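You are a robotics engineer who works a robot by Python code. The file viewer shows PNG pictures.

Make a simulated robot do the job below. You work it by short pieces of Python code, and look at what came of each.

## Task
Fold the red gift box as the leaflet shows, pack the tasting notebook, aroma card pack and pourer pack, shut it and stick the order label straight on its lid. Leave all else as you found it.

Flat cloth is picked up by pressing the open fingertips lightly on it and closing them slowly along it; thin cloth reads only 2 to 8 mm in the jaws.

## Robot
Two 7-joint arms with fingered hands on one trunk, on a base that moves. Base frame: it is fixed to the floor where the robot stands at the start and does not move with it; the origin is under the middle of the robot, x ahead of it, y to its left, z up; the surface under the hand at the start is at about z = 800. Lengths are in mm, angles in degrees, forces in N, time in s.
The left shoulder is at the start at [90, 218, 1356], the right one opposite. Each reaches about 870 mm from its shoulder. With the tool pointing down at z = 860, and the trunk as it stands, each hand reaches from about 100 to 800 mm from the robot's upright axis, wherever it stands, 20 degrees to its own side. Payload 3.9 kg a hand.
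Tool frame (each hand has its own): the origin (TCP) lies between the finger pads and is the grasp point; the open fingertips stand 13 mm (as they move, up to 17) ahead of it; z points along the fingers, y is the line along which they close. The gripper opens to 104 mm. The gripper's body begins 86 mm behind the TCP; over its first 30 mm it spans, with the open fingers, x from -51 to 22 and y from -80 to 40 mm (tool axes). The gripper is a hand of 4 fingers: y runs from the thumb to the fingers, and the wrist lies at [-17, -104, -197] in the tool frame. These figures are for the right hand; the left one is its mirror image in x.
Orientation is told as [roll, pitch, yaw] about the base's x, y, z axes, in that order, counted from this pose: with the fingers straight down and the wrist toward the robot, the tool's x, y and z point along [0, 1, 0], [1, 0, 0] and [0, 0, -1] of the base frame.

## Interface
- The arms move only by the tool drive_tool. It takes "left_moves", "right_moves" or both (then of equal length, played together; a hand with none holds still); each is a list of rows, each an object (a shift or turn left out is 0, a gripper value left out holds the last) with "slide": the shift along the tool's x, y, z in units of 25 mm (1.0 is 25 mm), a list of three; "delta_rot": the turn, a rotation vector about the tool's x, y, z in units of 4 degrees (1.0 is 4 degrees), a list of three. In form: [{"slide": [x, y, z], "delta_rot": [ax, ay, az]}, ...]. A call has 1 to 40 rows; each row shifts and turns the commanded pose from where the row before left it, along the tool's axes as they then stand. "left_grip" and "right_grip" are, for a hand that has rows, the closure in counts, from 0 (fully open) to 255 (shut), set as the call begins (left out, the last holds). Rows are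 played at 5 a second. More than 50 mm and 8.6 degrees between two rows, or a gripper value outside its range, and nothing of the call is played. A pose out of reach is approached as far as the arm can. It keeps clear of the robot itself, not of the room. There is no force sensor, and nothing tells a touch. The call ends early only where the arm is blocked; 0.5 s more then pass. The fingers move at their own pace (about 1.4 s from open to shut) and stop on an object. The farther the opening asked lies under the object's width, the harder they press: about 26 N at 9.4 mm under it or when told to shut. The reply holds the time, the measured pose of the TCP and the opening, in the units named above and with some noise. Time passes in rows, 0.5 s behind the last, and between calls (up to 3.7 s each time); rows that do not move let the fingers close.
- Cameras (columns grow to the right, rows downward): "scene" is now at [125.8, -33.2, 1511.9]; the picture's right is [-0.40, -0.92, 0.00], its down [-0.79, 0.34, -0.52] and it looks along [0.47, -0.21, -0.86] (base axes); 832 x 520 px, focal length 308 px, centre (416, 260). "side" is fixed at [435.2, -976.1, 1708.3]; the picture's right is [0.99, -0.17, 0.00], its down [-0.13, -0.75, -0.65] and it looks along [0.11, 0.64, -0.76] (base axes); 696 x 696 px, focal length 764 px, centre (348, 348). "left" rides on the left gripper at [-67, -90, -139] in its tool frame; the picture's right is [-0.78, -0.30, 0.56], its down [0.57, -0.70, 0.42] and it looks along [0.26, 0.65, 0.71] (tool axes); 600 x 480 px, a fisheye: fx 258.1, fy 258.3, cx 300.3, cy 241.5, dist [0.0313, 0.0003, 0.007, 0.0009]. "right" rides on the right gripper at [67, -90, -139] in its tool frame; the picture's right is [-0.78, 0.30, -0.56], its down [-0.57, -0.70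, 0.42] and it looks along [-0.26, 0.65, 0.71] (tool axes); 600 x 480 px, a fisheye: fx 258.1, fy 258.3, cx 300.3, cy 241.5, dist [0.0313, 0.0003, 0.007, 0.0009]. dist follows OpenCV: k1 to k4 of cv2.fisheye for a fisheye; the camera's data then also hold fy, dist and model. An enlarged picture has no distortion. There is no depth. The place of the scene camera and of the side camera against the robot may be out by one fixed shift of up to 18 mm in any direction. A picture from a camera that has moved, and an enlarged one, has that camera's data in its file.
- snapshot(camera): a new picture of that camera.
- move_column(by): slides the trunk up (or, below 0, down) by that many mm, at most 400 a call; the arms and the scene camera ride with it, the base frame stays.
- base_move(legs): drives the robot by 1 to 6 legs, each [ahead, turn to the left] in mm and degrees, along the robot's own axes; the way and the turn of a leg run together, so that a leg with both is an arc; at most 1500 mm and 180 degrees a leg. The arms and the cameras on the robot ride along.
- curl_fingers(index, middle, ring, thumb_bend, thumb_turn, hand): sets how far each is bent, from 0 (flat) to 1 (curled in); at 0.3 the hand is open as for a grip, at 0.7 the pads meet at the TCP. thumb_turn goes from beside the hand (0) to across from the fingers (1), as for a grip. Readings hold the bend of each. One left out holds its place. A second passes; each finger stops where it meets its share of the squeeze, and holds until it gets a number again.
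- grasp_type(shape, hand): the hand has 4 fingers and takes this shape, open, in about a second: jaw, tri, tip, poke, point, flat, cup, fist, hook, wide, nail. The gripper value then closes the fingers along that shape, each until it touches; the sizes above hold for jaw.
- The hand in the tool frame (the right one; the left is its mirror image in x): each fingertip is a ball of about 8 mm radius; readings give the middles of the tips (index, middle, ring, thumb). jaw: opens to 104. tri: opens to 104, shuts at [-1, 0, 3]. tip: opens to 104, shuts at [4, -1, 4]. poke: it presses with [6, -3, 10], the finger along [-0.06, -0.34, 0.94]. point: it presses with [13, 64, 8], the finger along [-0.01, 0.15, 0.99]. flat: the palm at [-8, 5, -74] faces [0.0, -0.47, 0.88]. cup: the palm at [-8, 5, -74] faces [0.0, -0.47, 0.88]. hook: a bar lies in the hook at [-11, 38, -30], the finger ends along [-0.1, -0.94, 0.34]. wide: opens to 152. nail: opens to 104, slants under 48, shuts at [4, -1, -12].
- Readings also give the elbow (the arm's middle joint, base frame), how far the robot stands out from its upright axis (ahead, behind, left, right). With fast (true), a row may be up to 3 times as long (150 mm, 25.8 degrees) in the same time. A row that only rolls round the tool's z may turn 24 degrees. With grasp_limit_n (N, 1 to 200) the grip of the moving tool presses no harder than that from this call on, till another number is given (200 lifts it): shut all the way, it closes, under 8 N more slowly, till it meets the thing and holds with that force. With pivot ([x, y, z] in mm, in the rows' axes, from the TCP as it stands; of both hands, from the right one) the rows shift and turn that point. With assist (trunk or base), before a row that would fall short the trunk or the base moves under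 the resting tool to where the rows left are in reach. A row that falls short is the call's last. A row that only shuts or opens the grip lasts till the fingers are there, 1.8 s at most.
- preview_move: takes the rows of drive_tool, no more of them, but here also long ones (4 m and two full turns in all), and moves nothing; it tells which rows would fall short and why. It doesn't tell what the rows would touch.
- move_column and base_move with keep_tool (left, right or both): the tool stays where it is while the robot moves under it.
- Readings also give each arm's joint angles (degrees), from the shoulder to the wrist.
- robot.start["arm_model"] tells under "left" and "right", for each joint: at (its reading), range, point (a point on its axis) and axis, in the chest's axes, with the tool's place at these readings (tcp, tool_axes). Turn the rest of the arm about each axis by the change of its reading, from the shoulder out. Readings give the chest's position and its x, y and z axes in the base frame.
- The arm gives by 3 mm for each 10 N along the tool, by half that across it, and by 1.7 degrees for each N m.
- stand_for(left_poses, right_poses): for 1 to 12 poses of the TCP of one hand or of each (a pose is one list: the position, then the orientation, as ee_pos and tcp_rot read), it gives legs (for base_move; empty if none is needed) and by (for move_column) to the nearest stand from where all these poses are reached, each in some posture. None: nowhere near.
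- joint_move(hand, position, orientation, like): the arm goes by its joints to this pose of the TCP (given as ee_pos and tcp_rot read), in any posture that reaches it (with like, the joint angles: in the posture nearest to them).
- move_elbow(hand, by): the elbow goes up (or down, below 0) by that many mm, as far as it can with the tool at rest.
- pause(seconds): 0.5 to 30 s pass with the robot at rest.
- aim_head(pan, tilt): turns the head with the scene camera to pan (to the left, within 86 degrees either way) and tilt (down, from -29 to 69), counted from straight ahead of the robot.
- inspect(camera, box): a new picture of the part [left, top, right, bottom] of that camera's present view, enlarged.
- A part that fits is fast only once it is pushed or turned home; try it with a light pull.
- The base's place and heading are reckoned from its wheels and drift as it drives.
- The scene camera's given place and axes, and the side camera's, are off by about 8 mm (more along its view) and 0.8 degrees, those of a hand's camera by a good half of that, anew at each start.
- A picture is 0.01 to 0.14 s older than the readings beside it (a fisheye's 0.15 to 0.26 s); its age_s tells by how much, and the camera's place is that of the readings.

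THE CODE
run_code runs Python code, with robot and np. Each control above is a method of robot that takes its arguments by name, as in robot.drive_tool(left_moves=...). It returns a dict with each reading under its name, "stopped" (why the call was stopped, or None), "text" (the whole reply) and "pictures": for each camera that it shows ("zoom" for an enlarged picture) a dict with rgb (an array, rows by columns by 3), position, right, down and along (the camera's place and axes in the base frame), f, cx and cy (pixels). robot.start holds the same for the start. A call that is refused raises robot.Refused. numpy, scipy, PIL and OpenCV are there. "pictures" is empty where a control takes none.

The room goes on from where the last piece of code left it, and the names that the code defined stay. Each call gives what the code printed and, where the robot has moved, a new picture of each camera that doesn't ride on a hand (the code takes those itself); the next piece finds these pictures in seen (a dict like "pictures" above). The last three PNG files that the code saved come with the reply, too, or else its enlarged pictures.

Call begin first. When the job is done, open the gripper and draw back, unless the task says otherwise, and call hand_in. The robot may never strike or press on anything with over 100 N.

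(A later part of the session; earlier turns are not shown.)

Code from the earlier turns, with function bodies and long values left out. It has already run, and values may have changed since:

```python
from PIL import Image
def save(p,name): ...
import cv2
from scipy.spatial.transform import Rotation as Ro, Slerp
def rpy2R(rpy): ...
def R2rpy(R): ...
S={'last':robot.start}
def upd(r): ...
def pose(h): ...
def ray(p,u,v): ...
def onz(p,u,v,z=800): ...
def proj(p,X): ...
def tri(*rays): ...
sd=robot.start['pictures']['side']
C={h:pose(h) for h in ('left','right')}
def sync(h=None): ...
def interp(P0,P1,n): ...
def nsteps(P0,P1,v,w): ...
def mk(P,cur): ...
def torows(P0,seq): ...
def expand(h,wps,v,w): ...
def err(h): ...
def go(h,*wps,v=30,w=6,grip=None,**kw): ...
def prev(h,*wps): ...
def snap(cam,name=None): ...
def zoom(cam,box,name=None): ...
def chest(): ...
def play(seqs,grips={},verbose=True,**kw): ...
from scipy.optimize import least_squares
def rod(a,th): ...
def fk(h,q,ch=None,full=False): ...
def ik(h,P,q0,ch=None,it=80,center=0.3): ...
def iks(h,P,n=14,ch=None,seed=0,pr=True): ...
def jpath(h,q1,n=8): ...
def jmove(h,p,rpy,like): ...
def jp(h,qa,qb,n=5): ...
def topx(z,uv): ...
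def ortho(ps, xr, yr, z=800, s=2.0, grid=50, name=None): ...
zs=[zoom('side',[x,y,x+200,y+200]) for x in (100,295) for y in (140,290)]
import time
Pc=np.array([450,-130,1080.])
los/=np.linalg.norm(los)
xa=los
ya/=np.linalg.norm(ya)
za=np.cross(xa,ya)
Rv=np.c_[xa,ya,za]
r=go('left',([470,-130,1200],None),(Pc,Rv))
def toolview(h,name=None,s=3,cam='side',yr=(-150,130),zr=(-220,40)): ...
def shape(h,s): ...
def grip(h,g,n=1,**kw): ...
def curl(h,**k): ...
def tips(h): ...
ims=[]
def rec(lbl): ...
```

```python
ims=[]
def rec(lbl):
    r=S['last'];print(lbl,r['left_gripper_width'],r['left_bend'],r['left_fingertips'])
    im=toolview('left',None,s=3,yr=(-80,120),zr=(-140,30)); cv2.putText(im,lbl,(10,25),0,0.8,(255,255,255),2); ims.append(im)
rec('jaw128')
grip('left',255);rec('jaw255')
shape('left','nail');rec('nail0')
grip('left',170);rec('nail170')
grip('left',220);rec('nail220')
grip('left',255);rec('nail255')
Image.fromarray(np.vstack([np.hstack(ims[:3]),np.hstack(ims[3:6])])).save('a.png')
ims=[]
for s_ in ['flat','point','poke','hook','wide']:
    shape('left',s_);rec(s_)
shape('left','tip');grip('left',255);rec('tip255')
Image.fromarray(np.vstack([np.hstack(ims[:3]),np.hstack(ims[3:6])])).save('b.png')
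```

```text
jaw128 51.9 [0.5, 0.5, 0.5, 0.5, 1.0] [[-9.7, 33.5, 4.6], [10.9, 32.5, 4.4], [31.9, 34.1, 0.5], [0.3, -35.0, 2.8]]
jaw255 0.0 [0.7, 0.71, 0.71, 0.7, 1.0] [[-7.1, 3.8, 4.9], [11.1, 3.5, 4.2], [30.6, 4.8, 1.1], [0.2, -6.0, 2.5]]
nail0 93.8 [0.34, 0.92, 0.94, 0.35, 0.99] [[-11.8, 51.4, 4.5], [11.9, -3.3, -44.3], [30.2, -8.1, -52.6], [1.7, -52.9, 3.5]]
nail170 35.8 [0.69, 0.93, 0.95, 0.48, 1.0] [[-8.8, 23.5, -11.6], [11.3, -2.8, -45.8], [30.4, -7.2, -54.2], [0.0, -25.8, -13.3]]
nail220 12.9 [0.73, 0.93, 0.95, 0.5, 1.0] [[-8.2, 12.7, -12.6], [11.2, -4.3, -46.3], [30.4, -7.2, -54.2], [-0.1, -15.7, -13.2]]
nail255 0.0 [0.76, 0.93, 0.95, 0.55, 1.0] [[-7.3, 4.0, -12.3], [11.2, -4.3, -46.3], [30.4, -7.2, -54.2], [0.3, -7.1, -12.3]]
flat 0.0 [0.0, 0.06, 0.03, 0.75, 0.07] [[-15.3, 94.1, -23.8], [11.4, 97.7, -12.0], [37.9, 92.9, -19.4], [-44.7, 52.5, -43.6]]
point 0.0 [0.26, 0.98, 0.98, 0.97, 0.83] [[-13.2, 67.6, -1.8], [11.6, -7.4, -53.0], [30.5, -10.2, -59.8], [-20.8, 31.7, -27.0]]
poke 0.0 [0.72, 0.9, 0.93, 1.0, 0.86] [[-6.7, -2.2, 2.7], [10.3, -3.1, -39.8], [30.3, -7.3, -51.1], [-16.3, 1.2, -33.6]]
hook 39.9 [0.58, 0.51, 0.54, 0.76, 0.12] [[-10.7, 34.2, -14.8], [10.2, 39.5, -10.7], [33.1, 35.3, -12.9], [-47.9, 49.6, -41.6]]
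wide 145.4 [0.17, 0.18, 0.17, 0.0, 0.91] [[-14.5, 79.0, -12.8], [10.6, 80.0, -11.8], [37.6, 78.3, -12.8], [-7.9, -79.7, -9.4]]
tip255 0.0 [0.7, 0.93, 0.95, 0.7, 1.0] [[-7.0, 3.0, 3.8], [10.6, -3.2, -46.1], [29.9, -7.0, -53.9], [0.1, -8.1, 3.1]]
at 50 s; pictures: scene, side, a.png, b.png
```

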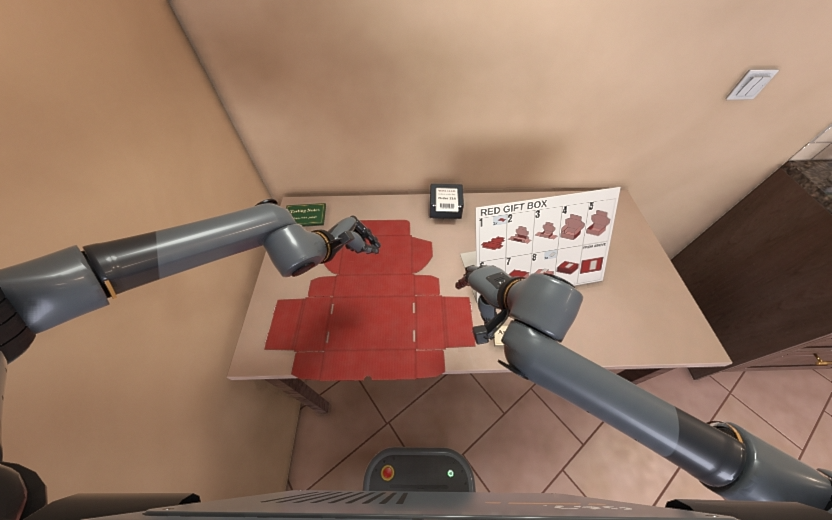

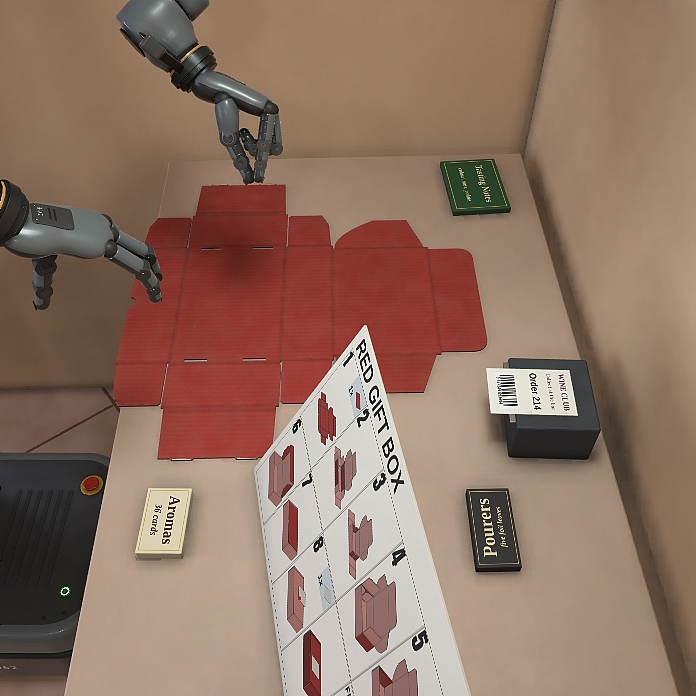

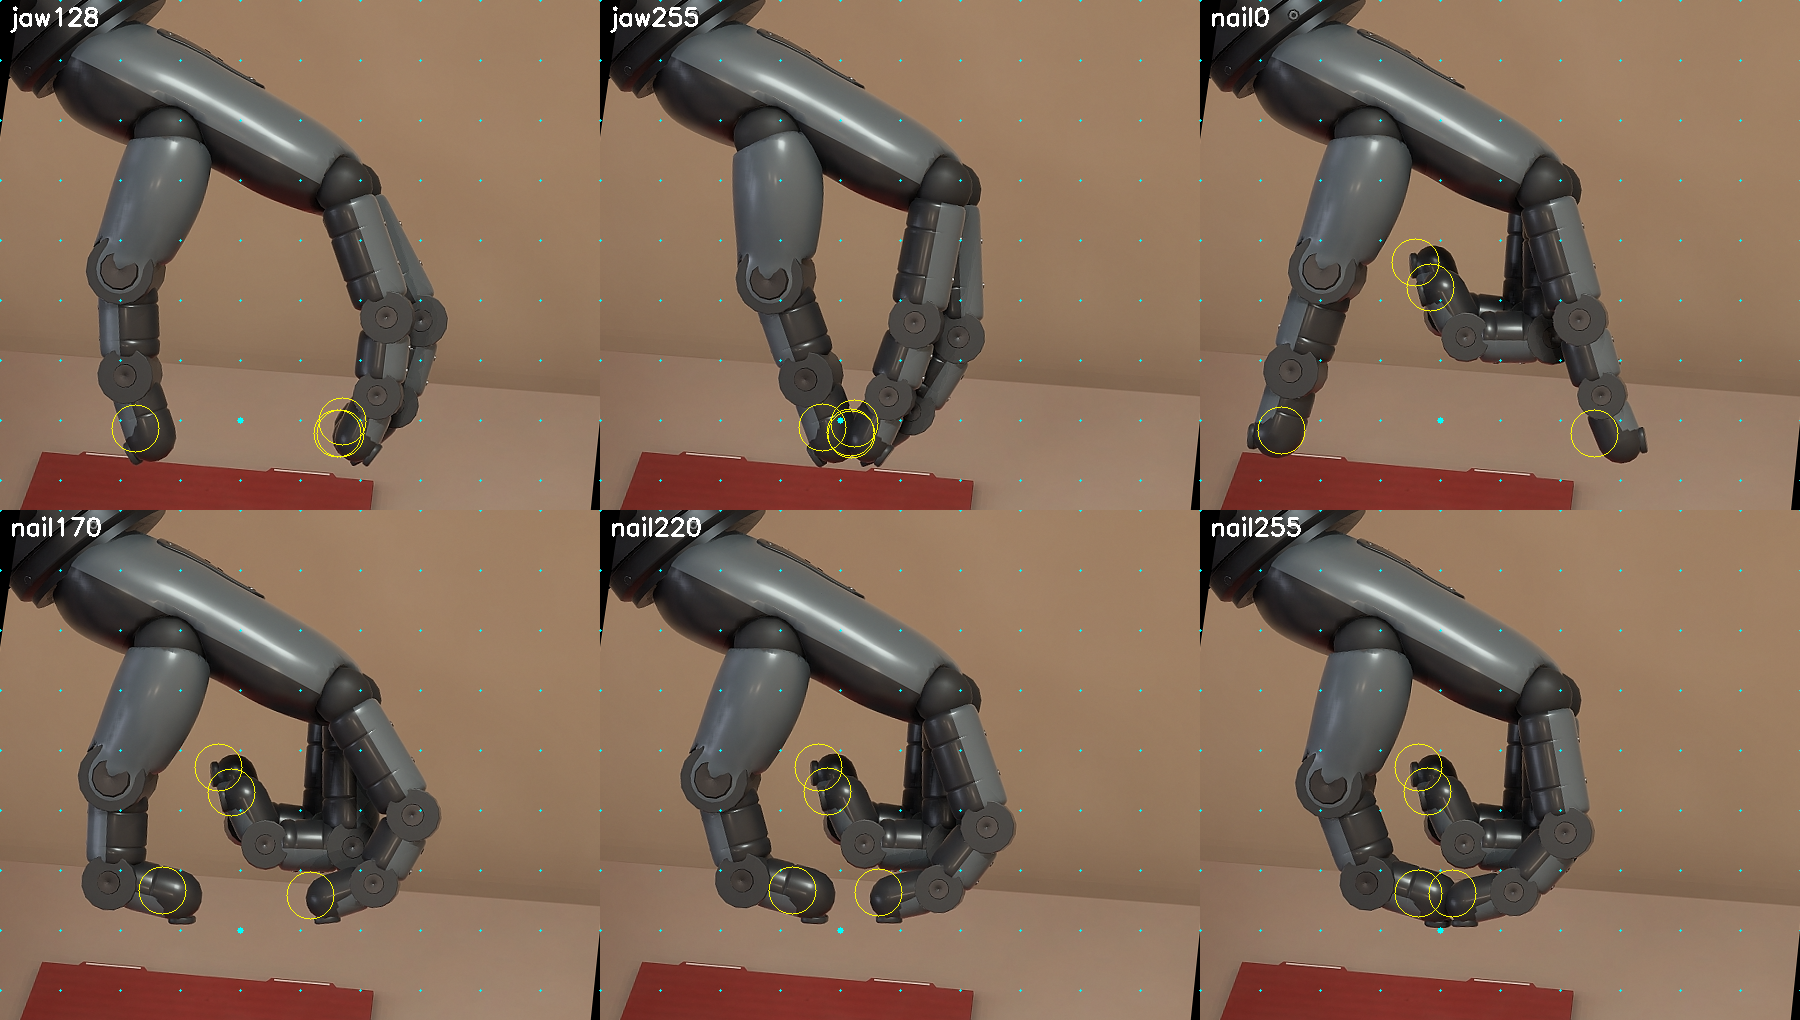

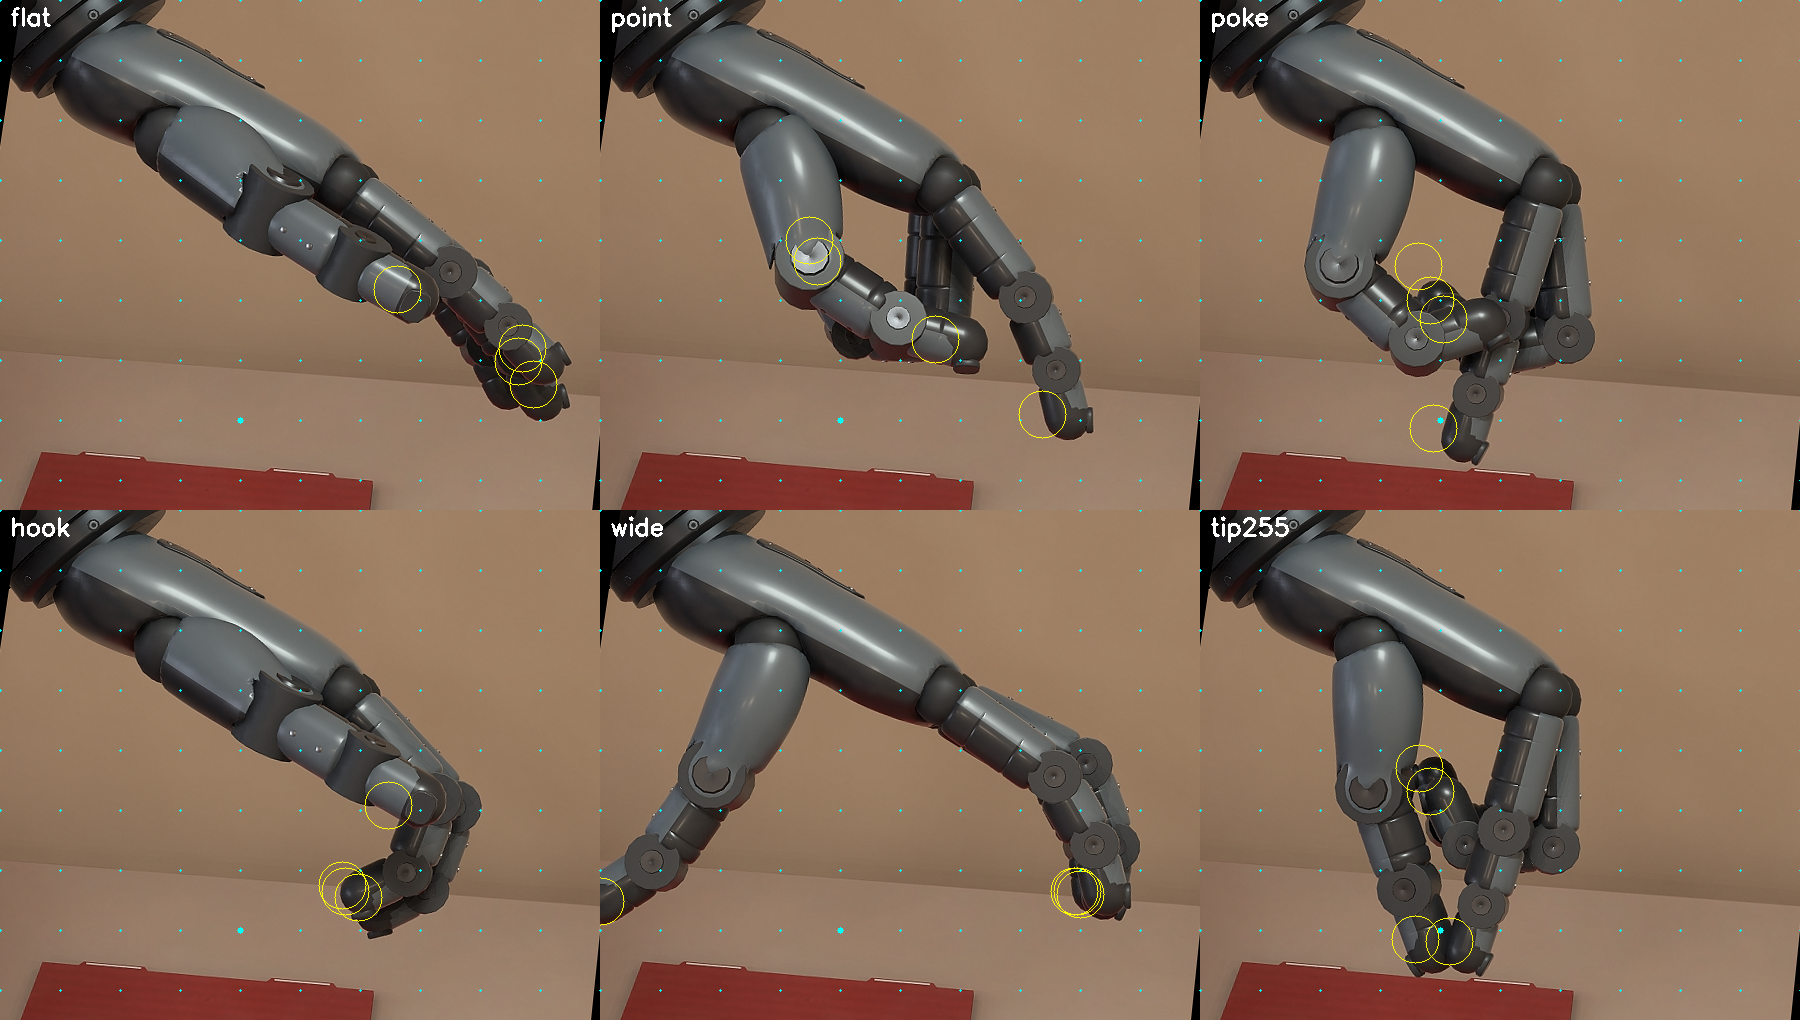

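```python
def red(im):
    im=im.astype(np.float32); return np.clip((im[...,0]-im[...,1])/(im[...,0]+im[...,1]+40)*3-0.3,0,0.5)
FE=[(213,727),(167,1037),(490,321),(473,441),(414,617),(643,281),(1123,353),(1257,439),(1356,1216),(736,1279),(327,1200),(1157,1325),(549,845),(522,1022),(1045,921),(1018,1098),(680,155),(1118,208),(340,1080),(1180,1205),(590,600)]
F3=np.array([[880-v/2,300-u/2,805.] for u,v in FE])
REF=[red(ortho([sd]+zs,(f[0]-20,f[0]+20),(f[1]-20,f[1]+20),805,4,grid=0)) for f in F3]
def zoomat(cam,X,rad,name=None,base=None):
    base=base or snap(cam); X=np.array(X,float); uv=proj(base,X)[0]; H,W=base['rgb'].shape[:2]
    hw=max(rad*base['f']/np.linalg.norm(X-base['position']),12)
    if base.get('model')!='fisheye':
        c=np.dot(X-base['position'],base['along'])/np.linalg.norm(X-base['position']); hw=hw/c
    if not(5<uv[0]<W-5 and 5<uv[1]<H-5): return None
    return zoom(cam,[max(0,uv[0]-hw),max(0,uv[1]-hw),min(W,uv[0]+hw),min(H,uv[1]+hw)],name)
OBS=[]
def observe(cam,F=None,zz=803):
    base=snap(cam);n=0;F=F3 if F is None else F
    for i,f in enumerate(F):
        X=np.array([f[0],f[1],zz]);dv=X-base['position'];dv/=np.linalg.norm(dv)
        if np.dot(dv,base['along'])<0.5 or dv[2]>-0.4: continue
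        try: z=zoomat(cam,X,55,base=base)
        except robot.Refused as e: continue
        if z is None: continue
        im=red(ortho(z,(f[0]-45,f[0]+45),(f[1]-45,f[1]+45),zz,4,grid=0))
        m=cv2.matchTemplate(im,REF[i],cv2.TM_CCOEFF_NORMED);_,sc_,_,loc=cv2.minMaxLoc(m)
        if sc_<0.8 or min(loc)==0 or max(loc)>=m.shape[0]-1: continue
        Xo=np.array([f[0]+25-loc[1]/4,f[1]+25-loc[0]/4,zz])
        d=Xo-z['position'];d/=np.linalg.norm(d)
        Rc=np.c_[base['right'],base['down'],base['along']]
        OBS.append(dict(cam=cam,i=i,o=np.array(base['position']),Rc=Rc,d=d,sc=sc_,off=Xo-X));n+=1
    print(cam,n,'features; median off',np.median([o['off'] for o in OBS[-n:]],0) if n else None)
t0=time.time()
shape('left','jaw')
go('left',([430,0,1000],[0,0,-20]))
observe('left');print(time.time()-t0)
```

```text
left [429.2   0.1 999.7] [ -0.2   0.1 -19.9] err [-0.8  0.1 -0.3] [-0.2  0.2  0.1] w 95.9 t 53.4
left 15 features; median off [-5.  -0.5  0. ]
48.44620966911316
at 62 s; pictures: scene, side, 102_zoom.png, 103_zoom.png, 104_zoom.png
```

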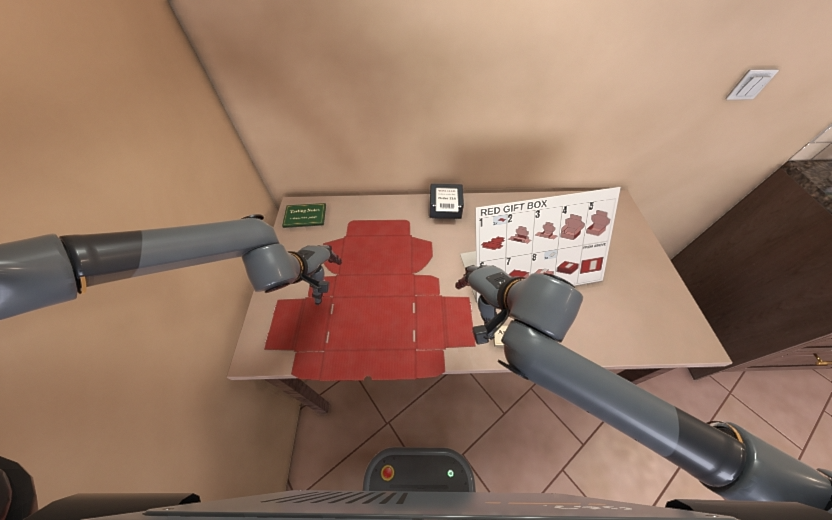

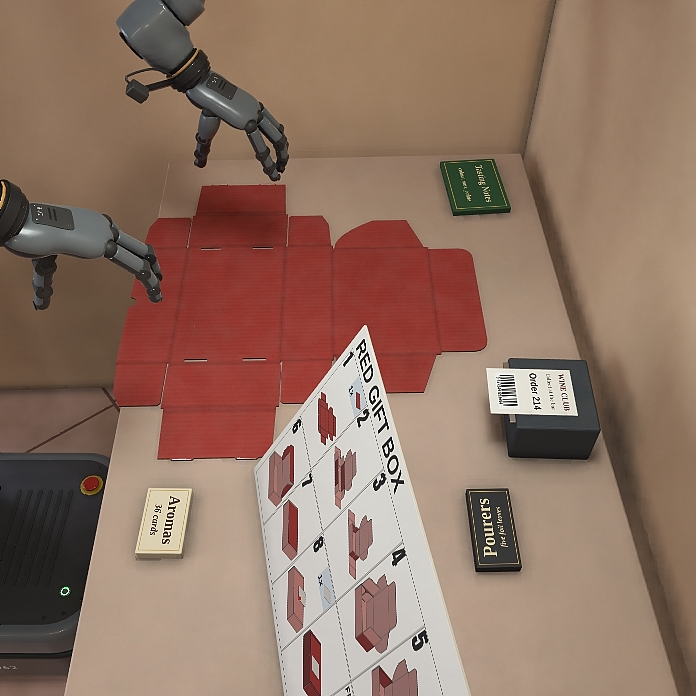

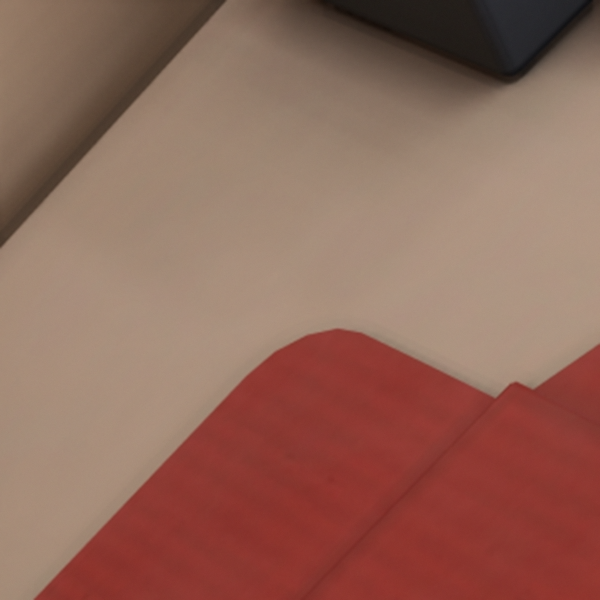

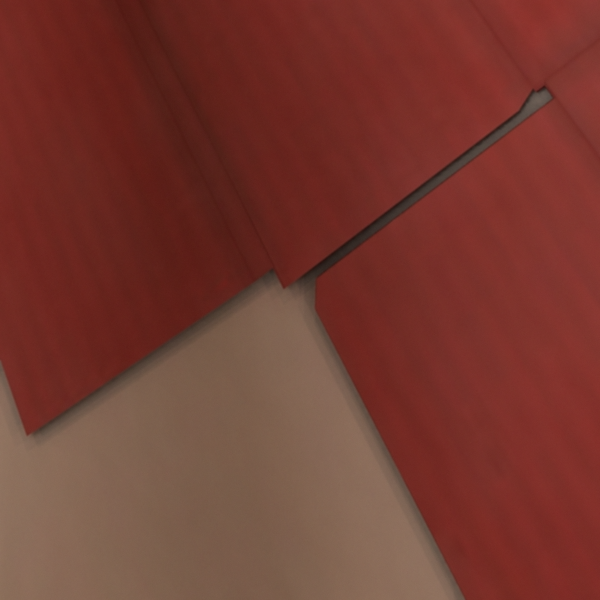

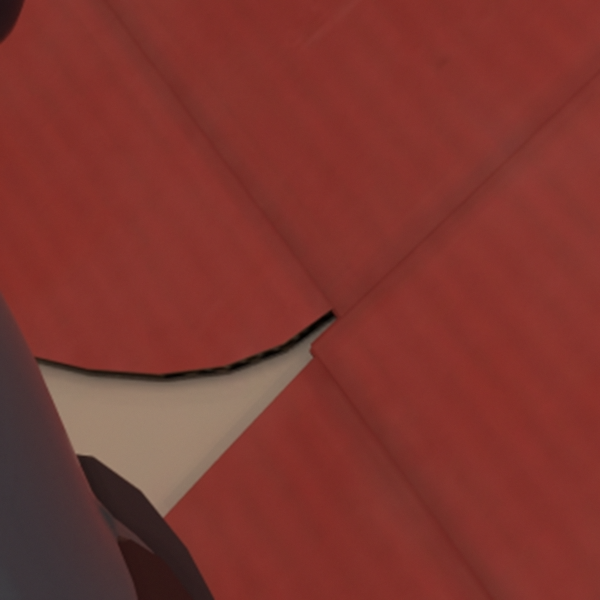

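```python
def st(h):
    r=S['last'];print('  ',h,r[h+'_joint angles'],'elbow',r[h+'_elbow'])
go('left',([520,0,900],[0,0,-85]));st('left');robot.pause(seconds=0.5);observe('left')
go('left',([380,-60,900],[0,0,10]));st('left');robot.pause(seconds=0.5);observe('left')
go('left',([560,-20,1000],[0,20,-30]));st('left');robot.pause(seconds=0.5);observe('left')
go('left',([480,130,1080],[0,0,-40]));st('left')
observe('scene')
robot.pause(seconds=0.5);observe('right')
snap('left','a.png');snap('right','b.png');
```

```text
STOPPED None ['left hand out of reach, approached as far as the arm can: row 10 (row 10: joint 5 at its end (1 is at the shoulder); short by 8.0 mm and 4.0 degrees)']
left wanted [520.   0. 900.] is [504.9  -1.  914.4] [ -0.1  -0.3 -75.3] [59.9, 19.5, -135.3, 8.9, -159.3, -52.5, -102.1]
Traceback (most recent call last):
  File "code22", line 4, in <module>
    go('left',([520,0,900],[0,0,-85]));st('left');robot.pause(seconds=0.5);observe('left')
    ~~^^^^^^^^^^^^^^^^^^^^^^^^^^^^^^^^
  File "code3", line 49, in go
    return play({h:expand(h,wps,v,w)},{h:grip},**kw)
  File "code4", line 33, in play
    raise RuntimeError('move stopped')
RuntimeError: move stopped
at 67 s; pictures: scene, side
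```

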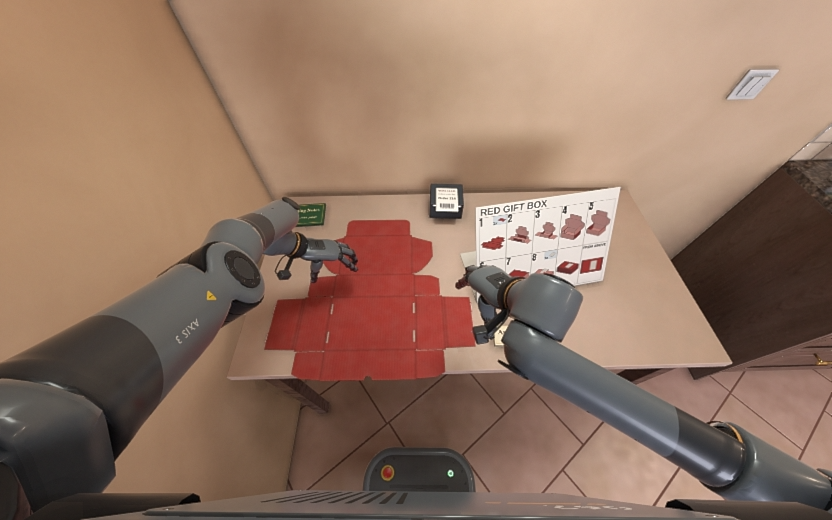

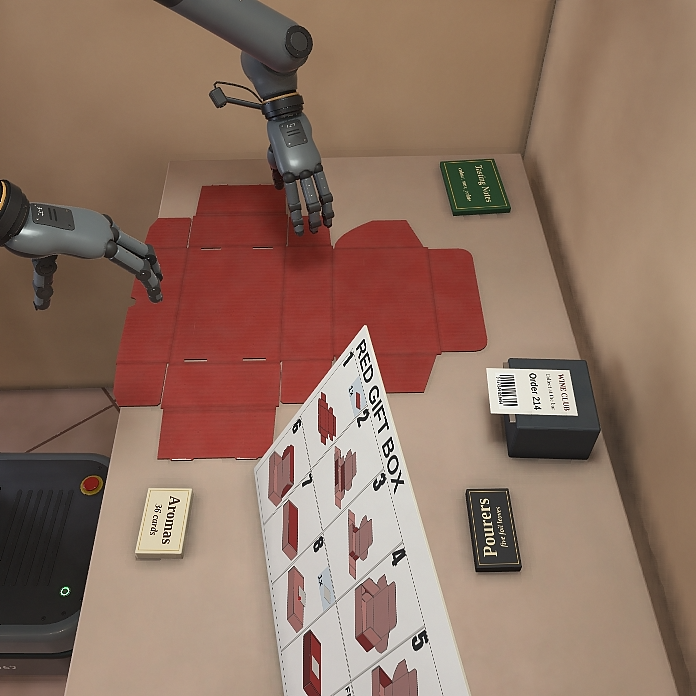

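```python
go('right',([300,-230,1000],[0,0,10]),([350,-180,900],[0,0,0]));st('right');robot.pause(seconds=0.5);observe('right')
go('right',([450,-130,920],[0,0,50]));st('right');robot.pause(seconds=0.5);observe('right')
go('right',([520,-130,1000],[0,20,15]));st('right');robot.pause(seconds=0.5);observe('right')
go('right',([330,-250,1020],[0,0,10]));st('right')
snap('right','b.png');
```

```text
right [ 350.6 -177.1  899.7] [-0.2 -0.2  0.2] err [ 0.6  2.9 -0.3] [-0.2 -0.2  0.2] w 103.6 t 71.3
   right [15.4, 7.3, -59.7, 69.6, -18.0, -50.1, 65.5] elbow [-16.6, -396.0, 1195.1]
right 15 features; median off [-3.5  7.   0. ]
right [ 451.6 -130.   919.2] [-0.1  0.  50.1] err [ 1.6  0.  -0.8] [-0.1 -0.1  0.1] w 103.6 t 82.4
   right [51.4, 3.2, -78.5, 43.5, 66.0, -25.7, -10.4] elbow [133.6, -367.0, 1295.0]
right 15 features; median off [-1.2  8.8  0. ]
STOPPED None ['right hand out of reach, approached as far as the arm can: row 4 (row 4: the arm is stretched; short by 9.0 mm and 3.0 degrees)']
right wanted [ 520. -130. 1000.] is [ 484.  -129.7  960.2] [ 1.8 10.1 32.9] [65.2, -10.9, -90.1, 19.8, 83.8, -33.8, 3.5]
Traceback (most recent call last):
  File "code23", line 4, in <module>
    go('right',([520,-130,1000],[0,20,15]));st('right');robot.pause(seconds=0.5);observe('right')
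    ~~^^^^^^^^^^^^^^^^^^^^^^^^^^^^^^^^^^^^^
  File "code3", line 49, in go
    return play({h:expand(h,wps,v,w)},{h:grip},**kw)
  File "code4", line 33, in play
    raise RuntimeError('move stopped')
RuntimeError: move stopped
at 94 s; pictures: scene, side, 145_zoom.png, 146_zoom.png, 147_zoom.png
```

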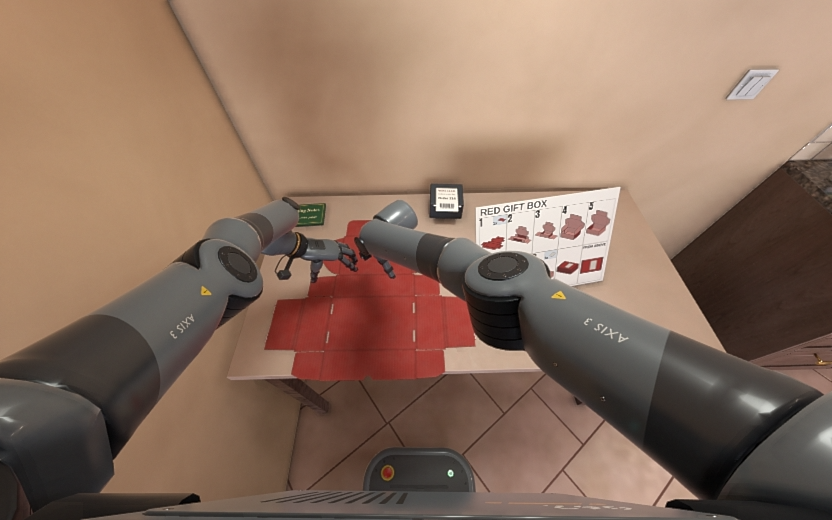

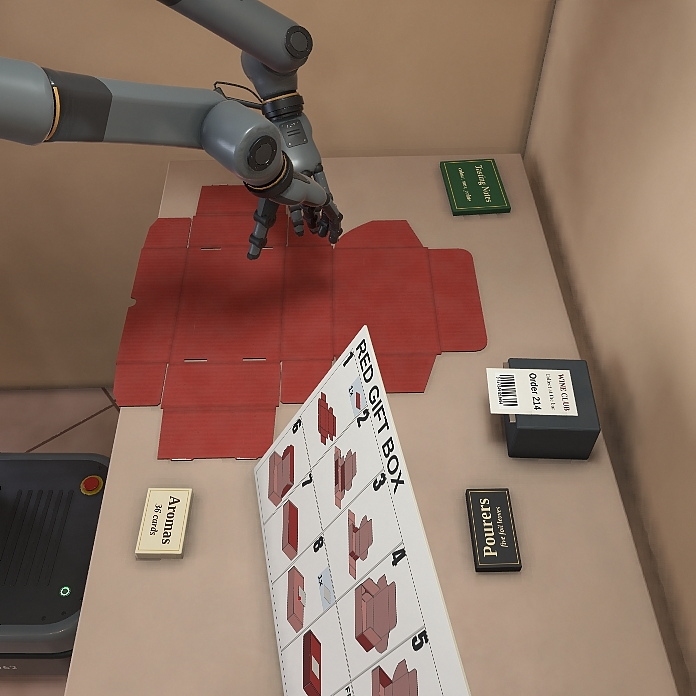

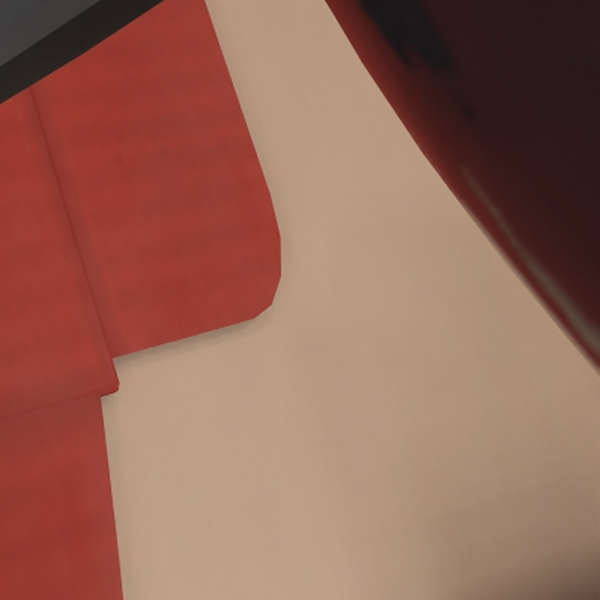

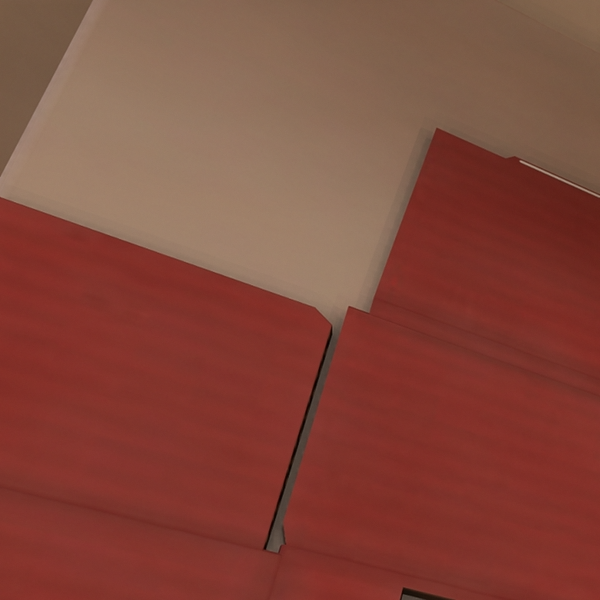

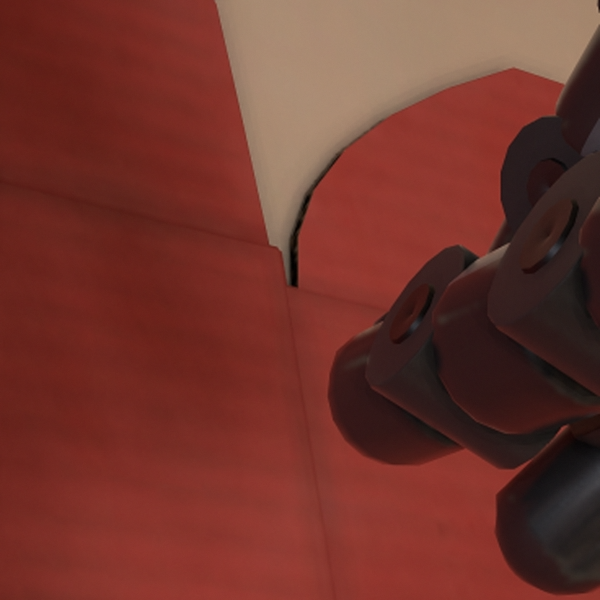

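```python
go('right',([400,-200,1020],[0,0,20]),([300,-280,1120],[0,0,10]));st('right')
robot.pause(seconds=0.5);observe('left')
go('left',([380,-20,950],[0,0,-10]));st('left');robot.pause(seconds=0.5);observe('left')
go('left',([400,100,1120],[0,0,-30]));st('left')
r=upd(robot.move_column(by=-150));sync();print(pose('left')[0],pose('right')[0],r['chest position'])
```

```text
right [ 299.6 -281.7 1118.4] [-0.3 -0.2 10.1] err [-0.4 -1.7 -1.6] [-0.3 -0.2  0.1] w 103.7 t 98.7
   right [71.4, 62.9, -107.6, 130.3, 14.6, -54.4, 95.7] elbow [79.2, -605.5, 1467.9]
left 15 features; median off [-8.8  4.2  0. ]
left [381.3 -20.7 949.9] [  0.    0.1 -10. ] err [ 1.3 -0.7 -0.1] [0.  0.1 0. ] w 95.9 t 110.5
   left [37.4, 60.2, -73.4, 97.2, -160.6, 43.1, -103.4] elbow [163.4, 255.6, 1362.4]
left 13 features; median off [-8.   0.2  0. ]
left [ 399.5   96.7 1118.1] [  0.8   0.  -29.4] err [-0.5 -3.3 -1.9] [ 0.7 -0.4  0.6] w 95.9 t 122.6
   left [81.0, 94.9, -117.7, 105.7, -90.5, 11.0, -173.3] elbow [116.5, 313.5, 1546.7]
[401.3  95.7 969.3] [ 299.3 -280.2  970.3] [-139.9, -139.4, 1324.2]
at 125 s; pictures: scene, side, 188_zoom.png, 189_zoom.png, 190_zoom.png
```

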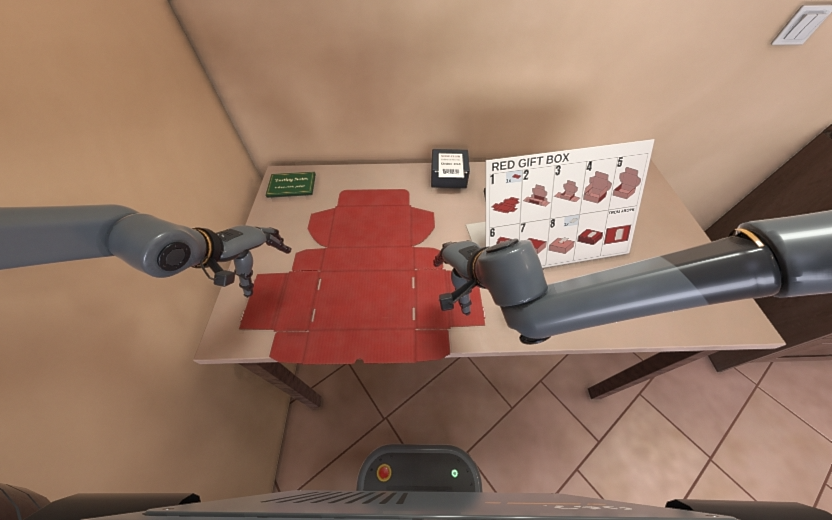

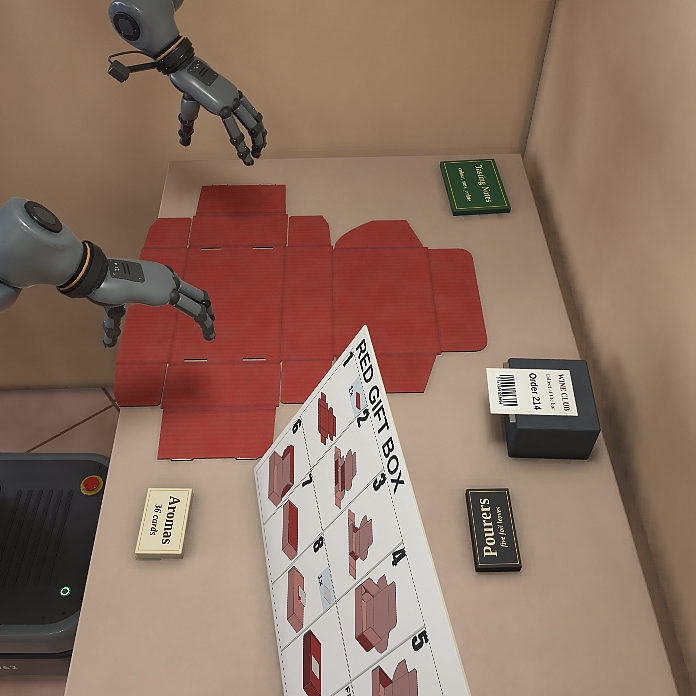

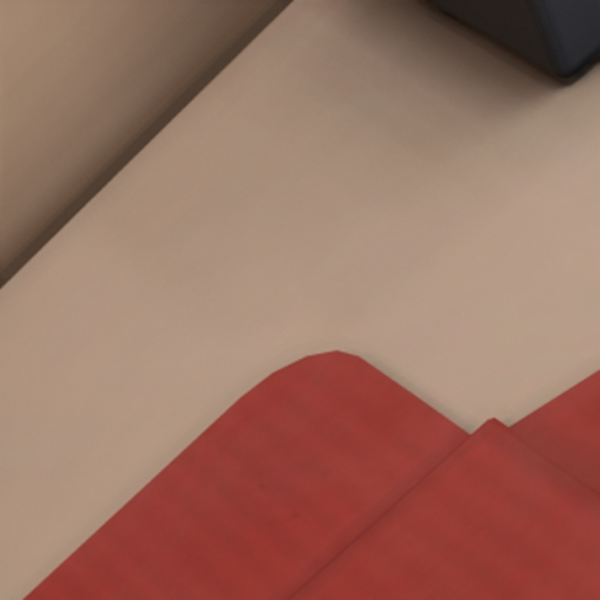

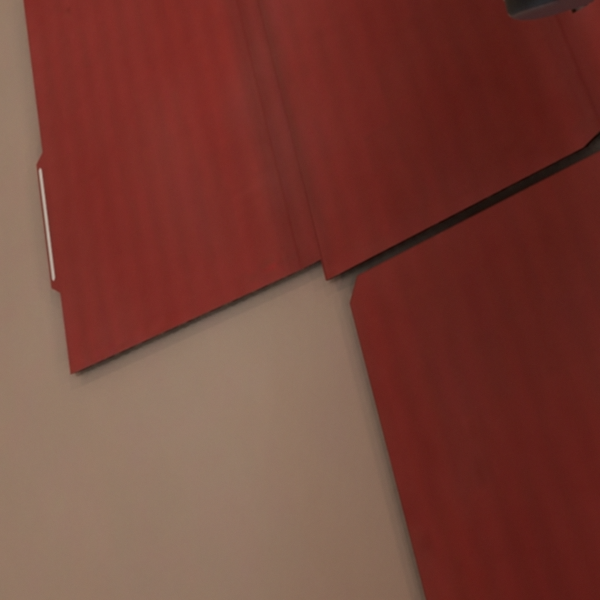

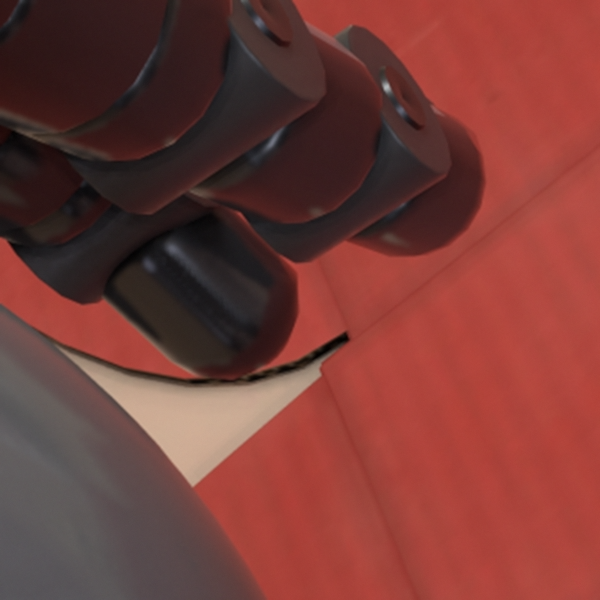

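```python
observe('scene');observe('right')
sdR=np.c_[sd['right'],sd['down'],sd['along']]
for i,f in enumerate(F3):
    d=f-sd['position'];OBS.append(dict(cam='side',i=i,o=np.array(sd['position']),Rc=sdR,d=d/np.linalg.norm(d),sc=1))
cams=['left','right','scene','side'];N=len(F3)
def resid(x):
    cc=x[:24].reshape(4,6);z0=x[24];XY=x[25:].reshape(N,2);res=[]
    dR=[Ro.from_rotvec(np.radians(c[3:])).as_matrix() for c in cc]
    for ob in OBS:
        k=cams.index(ob['cam']);Rc=ob['Rc']
        o=ob['o']+Rc@cc[k,:3];d=Rc@dR[k]@Rc.T@ob['d']
        X=np.r_[XY[ob['i']],z0];res+=list(np.cross(X-o,d)/0.7)
    for k,(sp,sa) in enumerate([(4,.45),(4,.45),(14,.8),(20,1.0)]):
        res+=list(cc[k,:3]/sp)+list(cc[k,3:]/sa)
    return np.array(res)
x0=np.r_[np.zeros(24),803,F3[:,:2].ravel()]
sol=least_squares(resid,x0,loss='soft_l1')
x=sol.x;print(np.round(x[:24].reshape(4,6),2).tolist(),x[24]);rr=resid(x)[:3*len(OBS)].reshape(-1,3)*0.7
for c in cams: print(c,np.median([np.linalg.norm(a) for a,ob in zip(rr,OBS) if ob['cam']==c]),np.max([np.linalg.norm(a) for a,ob in zip(rr,OBS) if ob['cam']==c]))
FX=np.c_[x[25:].reshape(N,2),np.full(N,x[24])];print((FX-F3)[[0,1,5,8,9,17]])
```

```text
scene 21 features; median off [-10.2  -9.2   0. ]
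right 17 features; median off [1.  7.5 0. ]
[[-6.18, 3.66, -4.59, 0.09, 0.03, 0.51], [-1.39, 0.54, 2.89, 0.1, -0.27, -0.14], [-11.9, -5.43, -3.37, -0.18, -0.28, -0.26], [-3.34, -10.42, 6.46, -0.29, -0.15, 0.19]] 803.7130883213001
left 0.791305058488936 25.023340181110505
right 0.7304912290438241 11.84059353390134
scene 0.19252703250296468 0.5348063445980933
side 0.30373162916456276 0.6662711743498592
[[-4.8  5.9 -1.3]
 [-4.5  6.8 -1.3]
 [-6.2  5.2 -1.3]
 [-5.8  9.5 -1.3]
 [-5.1  8.6 -1.3]
 [-5.4  7.4 -1.3]]
at 146 s; pictures: 233_zoom.png, 234_zoom.png, 235_zoom.png
```

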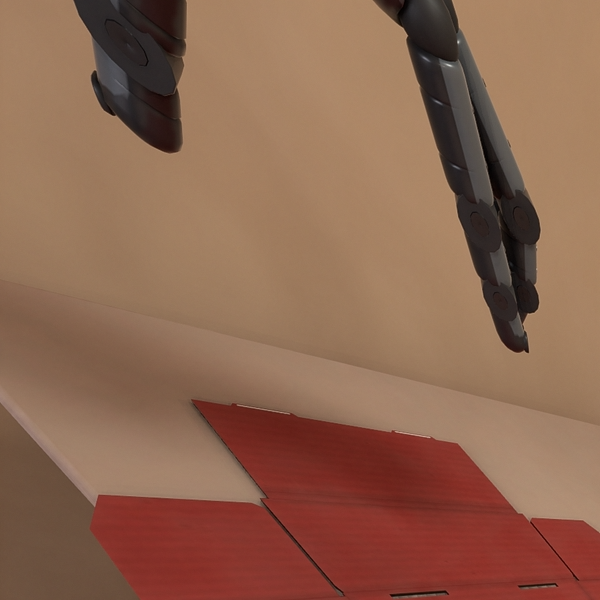

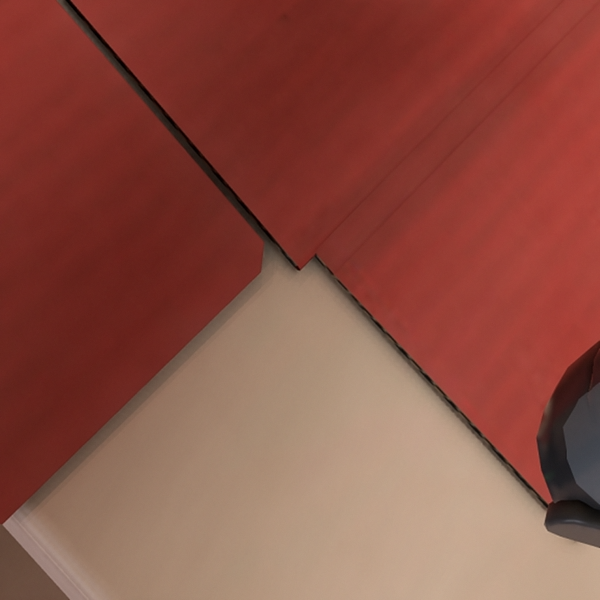

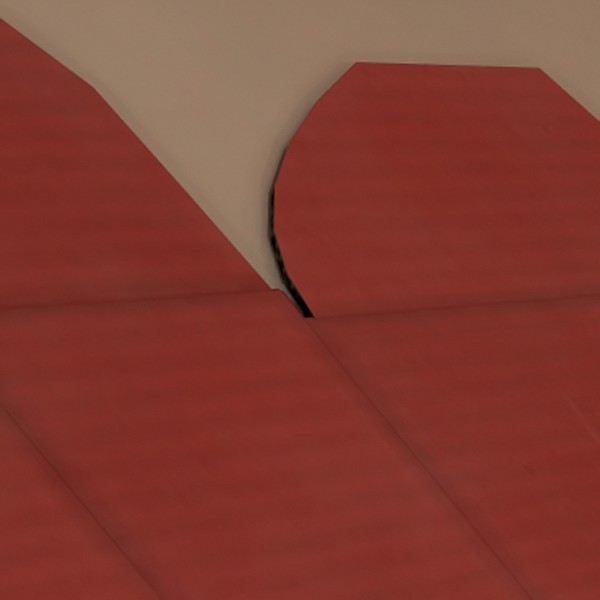

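```python
CAL={c:(x[:24].reshape(4,6)[k,:3].copy(),Ro.from_rotvec(np.radians(x[:24].reshape(4,6)[k,3:])).as_matrix()) for k,c in enumerate(cams)}
sl=FX[12:16]; cen=sl.mean(0)
bv=(sl[0]+sl[1]-sl[2]-sl[3]); psi=np.arctan2(bv[1],bv[0])-np.pi/2
av=(FX[5]+FX[6])/2-FX[9]; print(np.degrees(psi),np.degrees(np.arctan2(av[1],av[0])),cen)
def Rz(a): return Ro.from_euler('z',a,degrees=True).as_matrix()
def Rx(a): return Ro.from_euler('x',a,degrees=True).as_matrix()
def Ry(a): return Ro.from_euler('y',a,degrees=True).as_matrix()
TW={'R':Rz(np.degrees(psi)),'t':np.array([cen[0],cen[1],801.0])}
def o2w(p): return (np.array(p,float)-TW['t'])@TW['R']
def w2o(p): return np.array(p,float)@TW['R'].T+TW['t']
SIDE_T=(TW['R'].copy(),TW['t'].copy())
def pose(h):
    r=S['last']; return o2w(r[h+'_ee_pos']), TW['R'].T@rpy2R(r[h+'_tcp_rot'])
def chest():
    r=S['last']; return o2w(r['chest position']), TW['R'].T@np.array(r['chest axes'],float).T
HC={'left':np.array([[-0.78,-0.30,0.56],[0.57,-0.70,0.42],[0.26,0.65,0.71]]).T,'right':np.array([[-0.78,0.30,-0.56],[-0.57,-0.70,0.42],[-0.26,0.65,0.71]]).T}
def baseRc(cam):
    r=S['last']
    if cam=='side': Rc=sdR
    elif cam=='scene':
        pan,tilt=r['head pan, tilt']; Rc=np.array(r['chest axes']).T@Rz(pan)@Ry(tilt)@np.array([[0,-1,0],[0,0,-1],[1,0,0.]]).T
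    else: Rc=rpy2R(r[cam+'_tcp_rot'])@HC[cam]
    U,_,Vt=np.linalg.svd(Rc);return U@Vt
def fix(p,cam):
    p=dict(p);Rc=baseRc(cam);t,dR=CAL[cam];M=Rc@dR@Rc.T
    Rw,tw=SIDE_T if cam=='side' else (TW['R'],TW['t'])
    p['position']=(np.array(p['position'])+Rc@t-tw)@Rw
    for k in('right','down','along'): p[k]=Rw.T@M@np.array(p[k])
    return p
def snap(cam,name=None):
    p=fix(robot.snapshot(camera=cam)['pictures'][cam],cam)
    if name: save(p,name)
    return p
def zoom(cam,box,name=None):
    p=fix(robot.inspect(camera=cam,box=[int(b) for b in box])['pictures']['zoom'],cam)
    if name: save(p,name)
    return p
def jmove(h,p,rpy,like):
    P=mk((p,rpy),None)
    r=upd(robot.joint_move(hand=h,position=w2o(P[0]).tolist(),orientation=R2rpy(TW['R']@P[1]).tolist(),like=[float(x) for x in like]))
    sync(h); print(h,pose(h)[0],R2rpy(pose(h)[1]),r[h+'_joint angles'],r['stopped'],'t',r['t']); return r
def st(h):
    r=S['last'];p,R=pose(h);e,ea=err(h)
    print(h,p,R2rpy(R),'err',e,ea,'w',r[h+'_gripper_width'],'| q',np.round(r[h+'_joint angles']).astype(int).tolist(),'elb',o2w(r[h+'_elbow']).round(),'t',r['t'])
def play(seqs,grips={},verbose=True,**kw):
    n=max(len(s) for s in seqs.values())
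    seqs={h:s+[s[-1]]*(n-len(s)) for h,s in seqs.items()}
    for i in range(0,n,40):
        a=dict(kw)
        for h,s in seqs.items():
            a[h+'_moves']=torows(C[h],s[i:i+40])
            if i==0 and grips.get(h) is not None: a[h+'_grip']=int(grips[h])
        r=upd(robot.drive_tool(**a))
        for h,s in seqs.items(): C[h]=s[i:i+40][-1]
        short=[l for l in r['text'].split('\n') if 'out of reach' in l or 'short' in l or 'blocked' in l]
        if r['stopped'] or short:
            print('STOPPED',r['stopped'],short); 
            for h in seqs: print('wanted',C[h][0],R2rpy(C[h][1]));st(h); sync(h)
            raise RuntimeError('move stopped')
    if verbose:
        for h in seqs: st(h)
    return r
sync()
FW=o2w(FX);print(FW.round(1))
zsw=[fix(z,'side') for z in [sd]+zs]
ortho(zsw,(-200,440),(-330,330),2.7,2.5,name='a.png');
s=snap('scene','b.png');d=snap('side')
print('chest',chest()[0])
```

```text
-8.871987786999735 -8.916954700653895 [389.2 -83.7 803.7]
[[  77.4  298.6    2.7]
 [ -79.1  298.4    2.7]
 [ 298.7  192.     2.7]
 [ 237.7  191.8    2.7]
 [ 147.   207.3    2.7]
 [ 329.6  119.7    2.7]
 [ 331.2 -120.     2.7]
 [ 299.6 -193.1    2.7]
 [ -77.6 -300.3    2.7]
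 [-155.7    0.2    2.7]
 [-147.7  207.4    2.7]
 [-145.9 -210.5    2.7]
 [  44.6  124.7    2.7]
 [ -44.6  125.     2.7]
 [  44.8 -124.9    2.7]
 [ -44.8 -124.8    2.7]
 [ 394.5  110.6    2.7]
 [ 402.7 -107.     2.7]
 [ -87.3  210.4    2.7]
 [ -85.4 -212.4    2.7]
 [ 168.8  123.1    2.7]]
chest [-514.2 -136.6  523.2]
at 149 s; pictures: a.png, b.png
```

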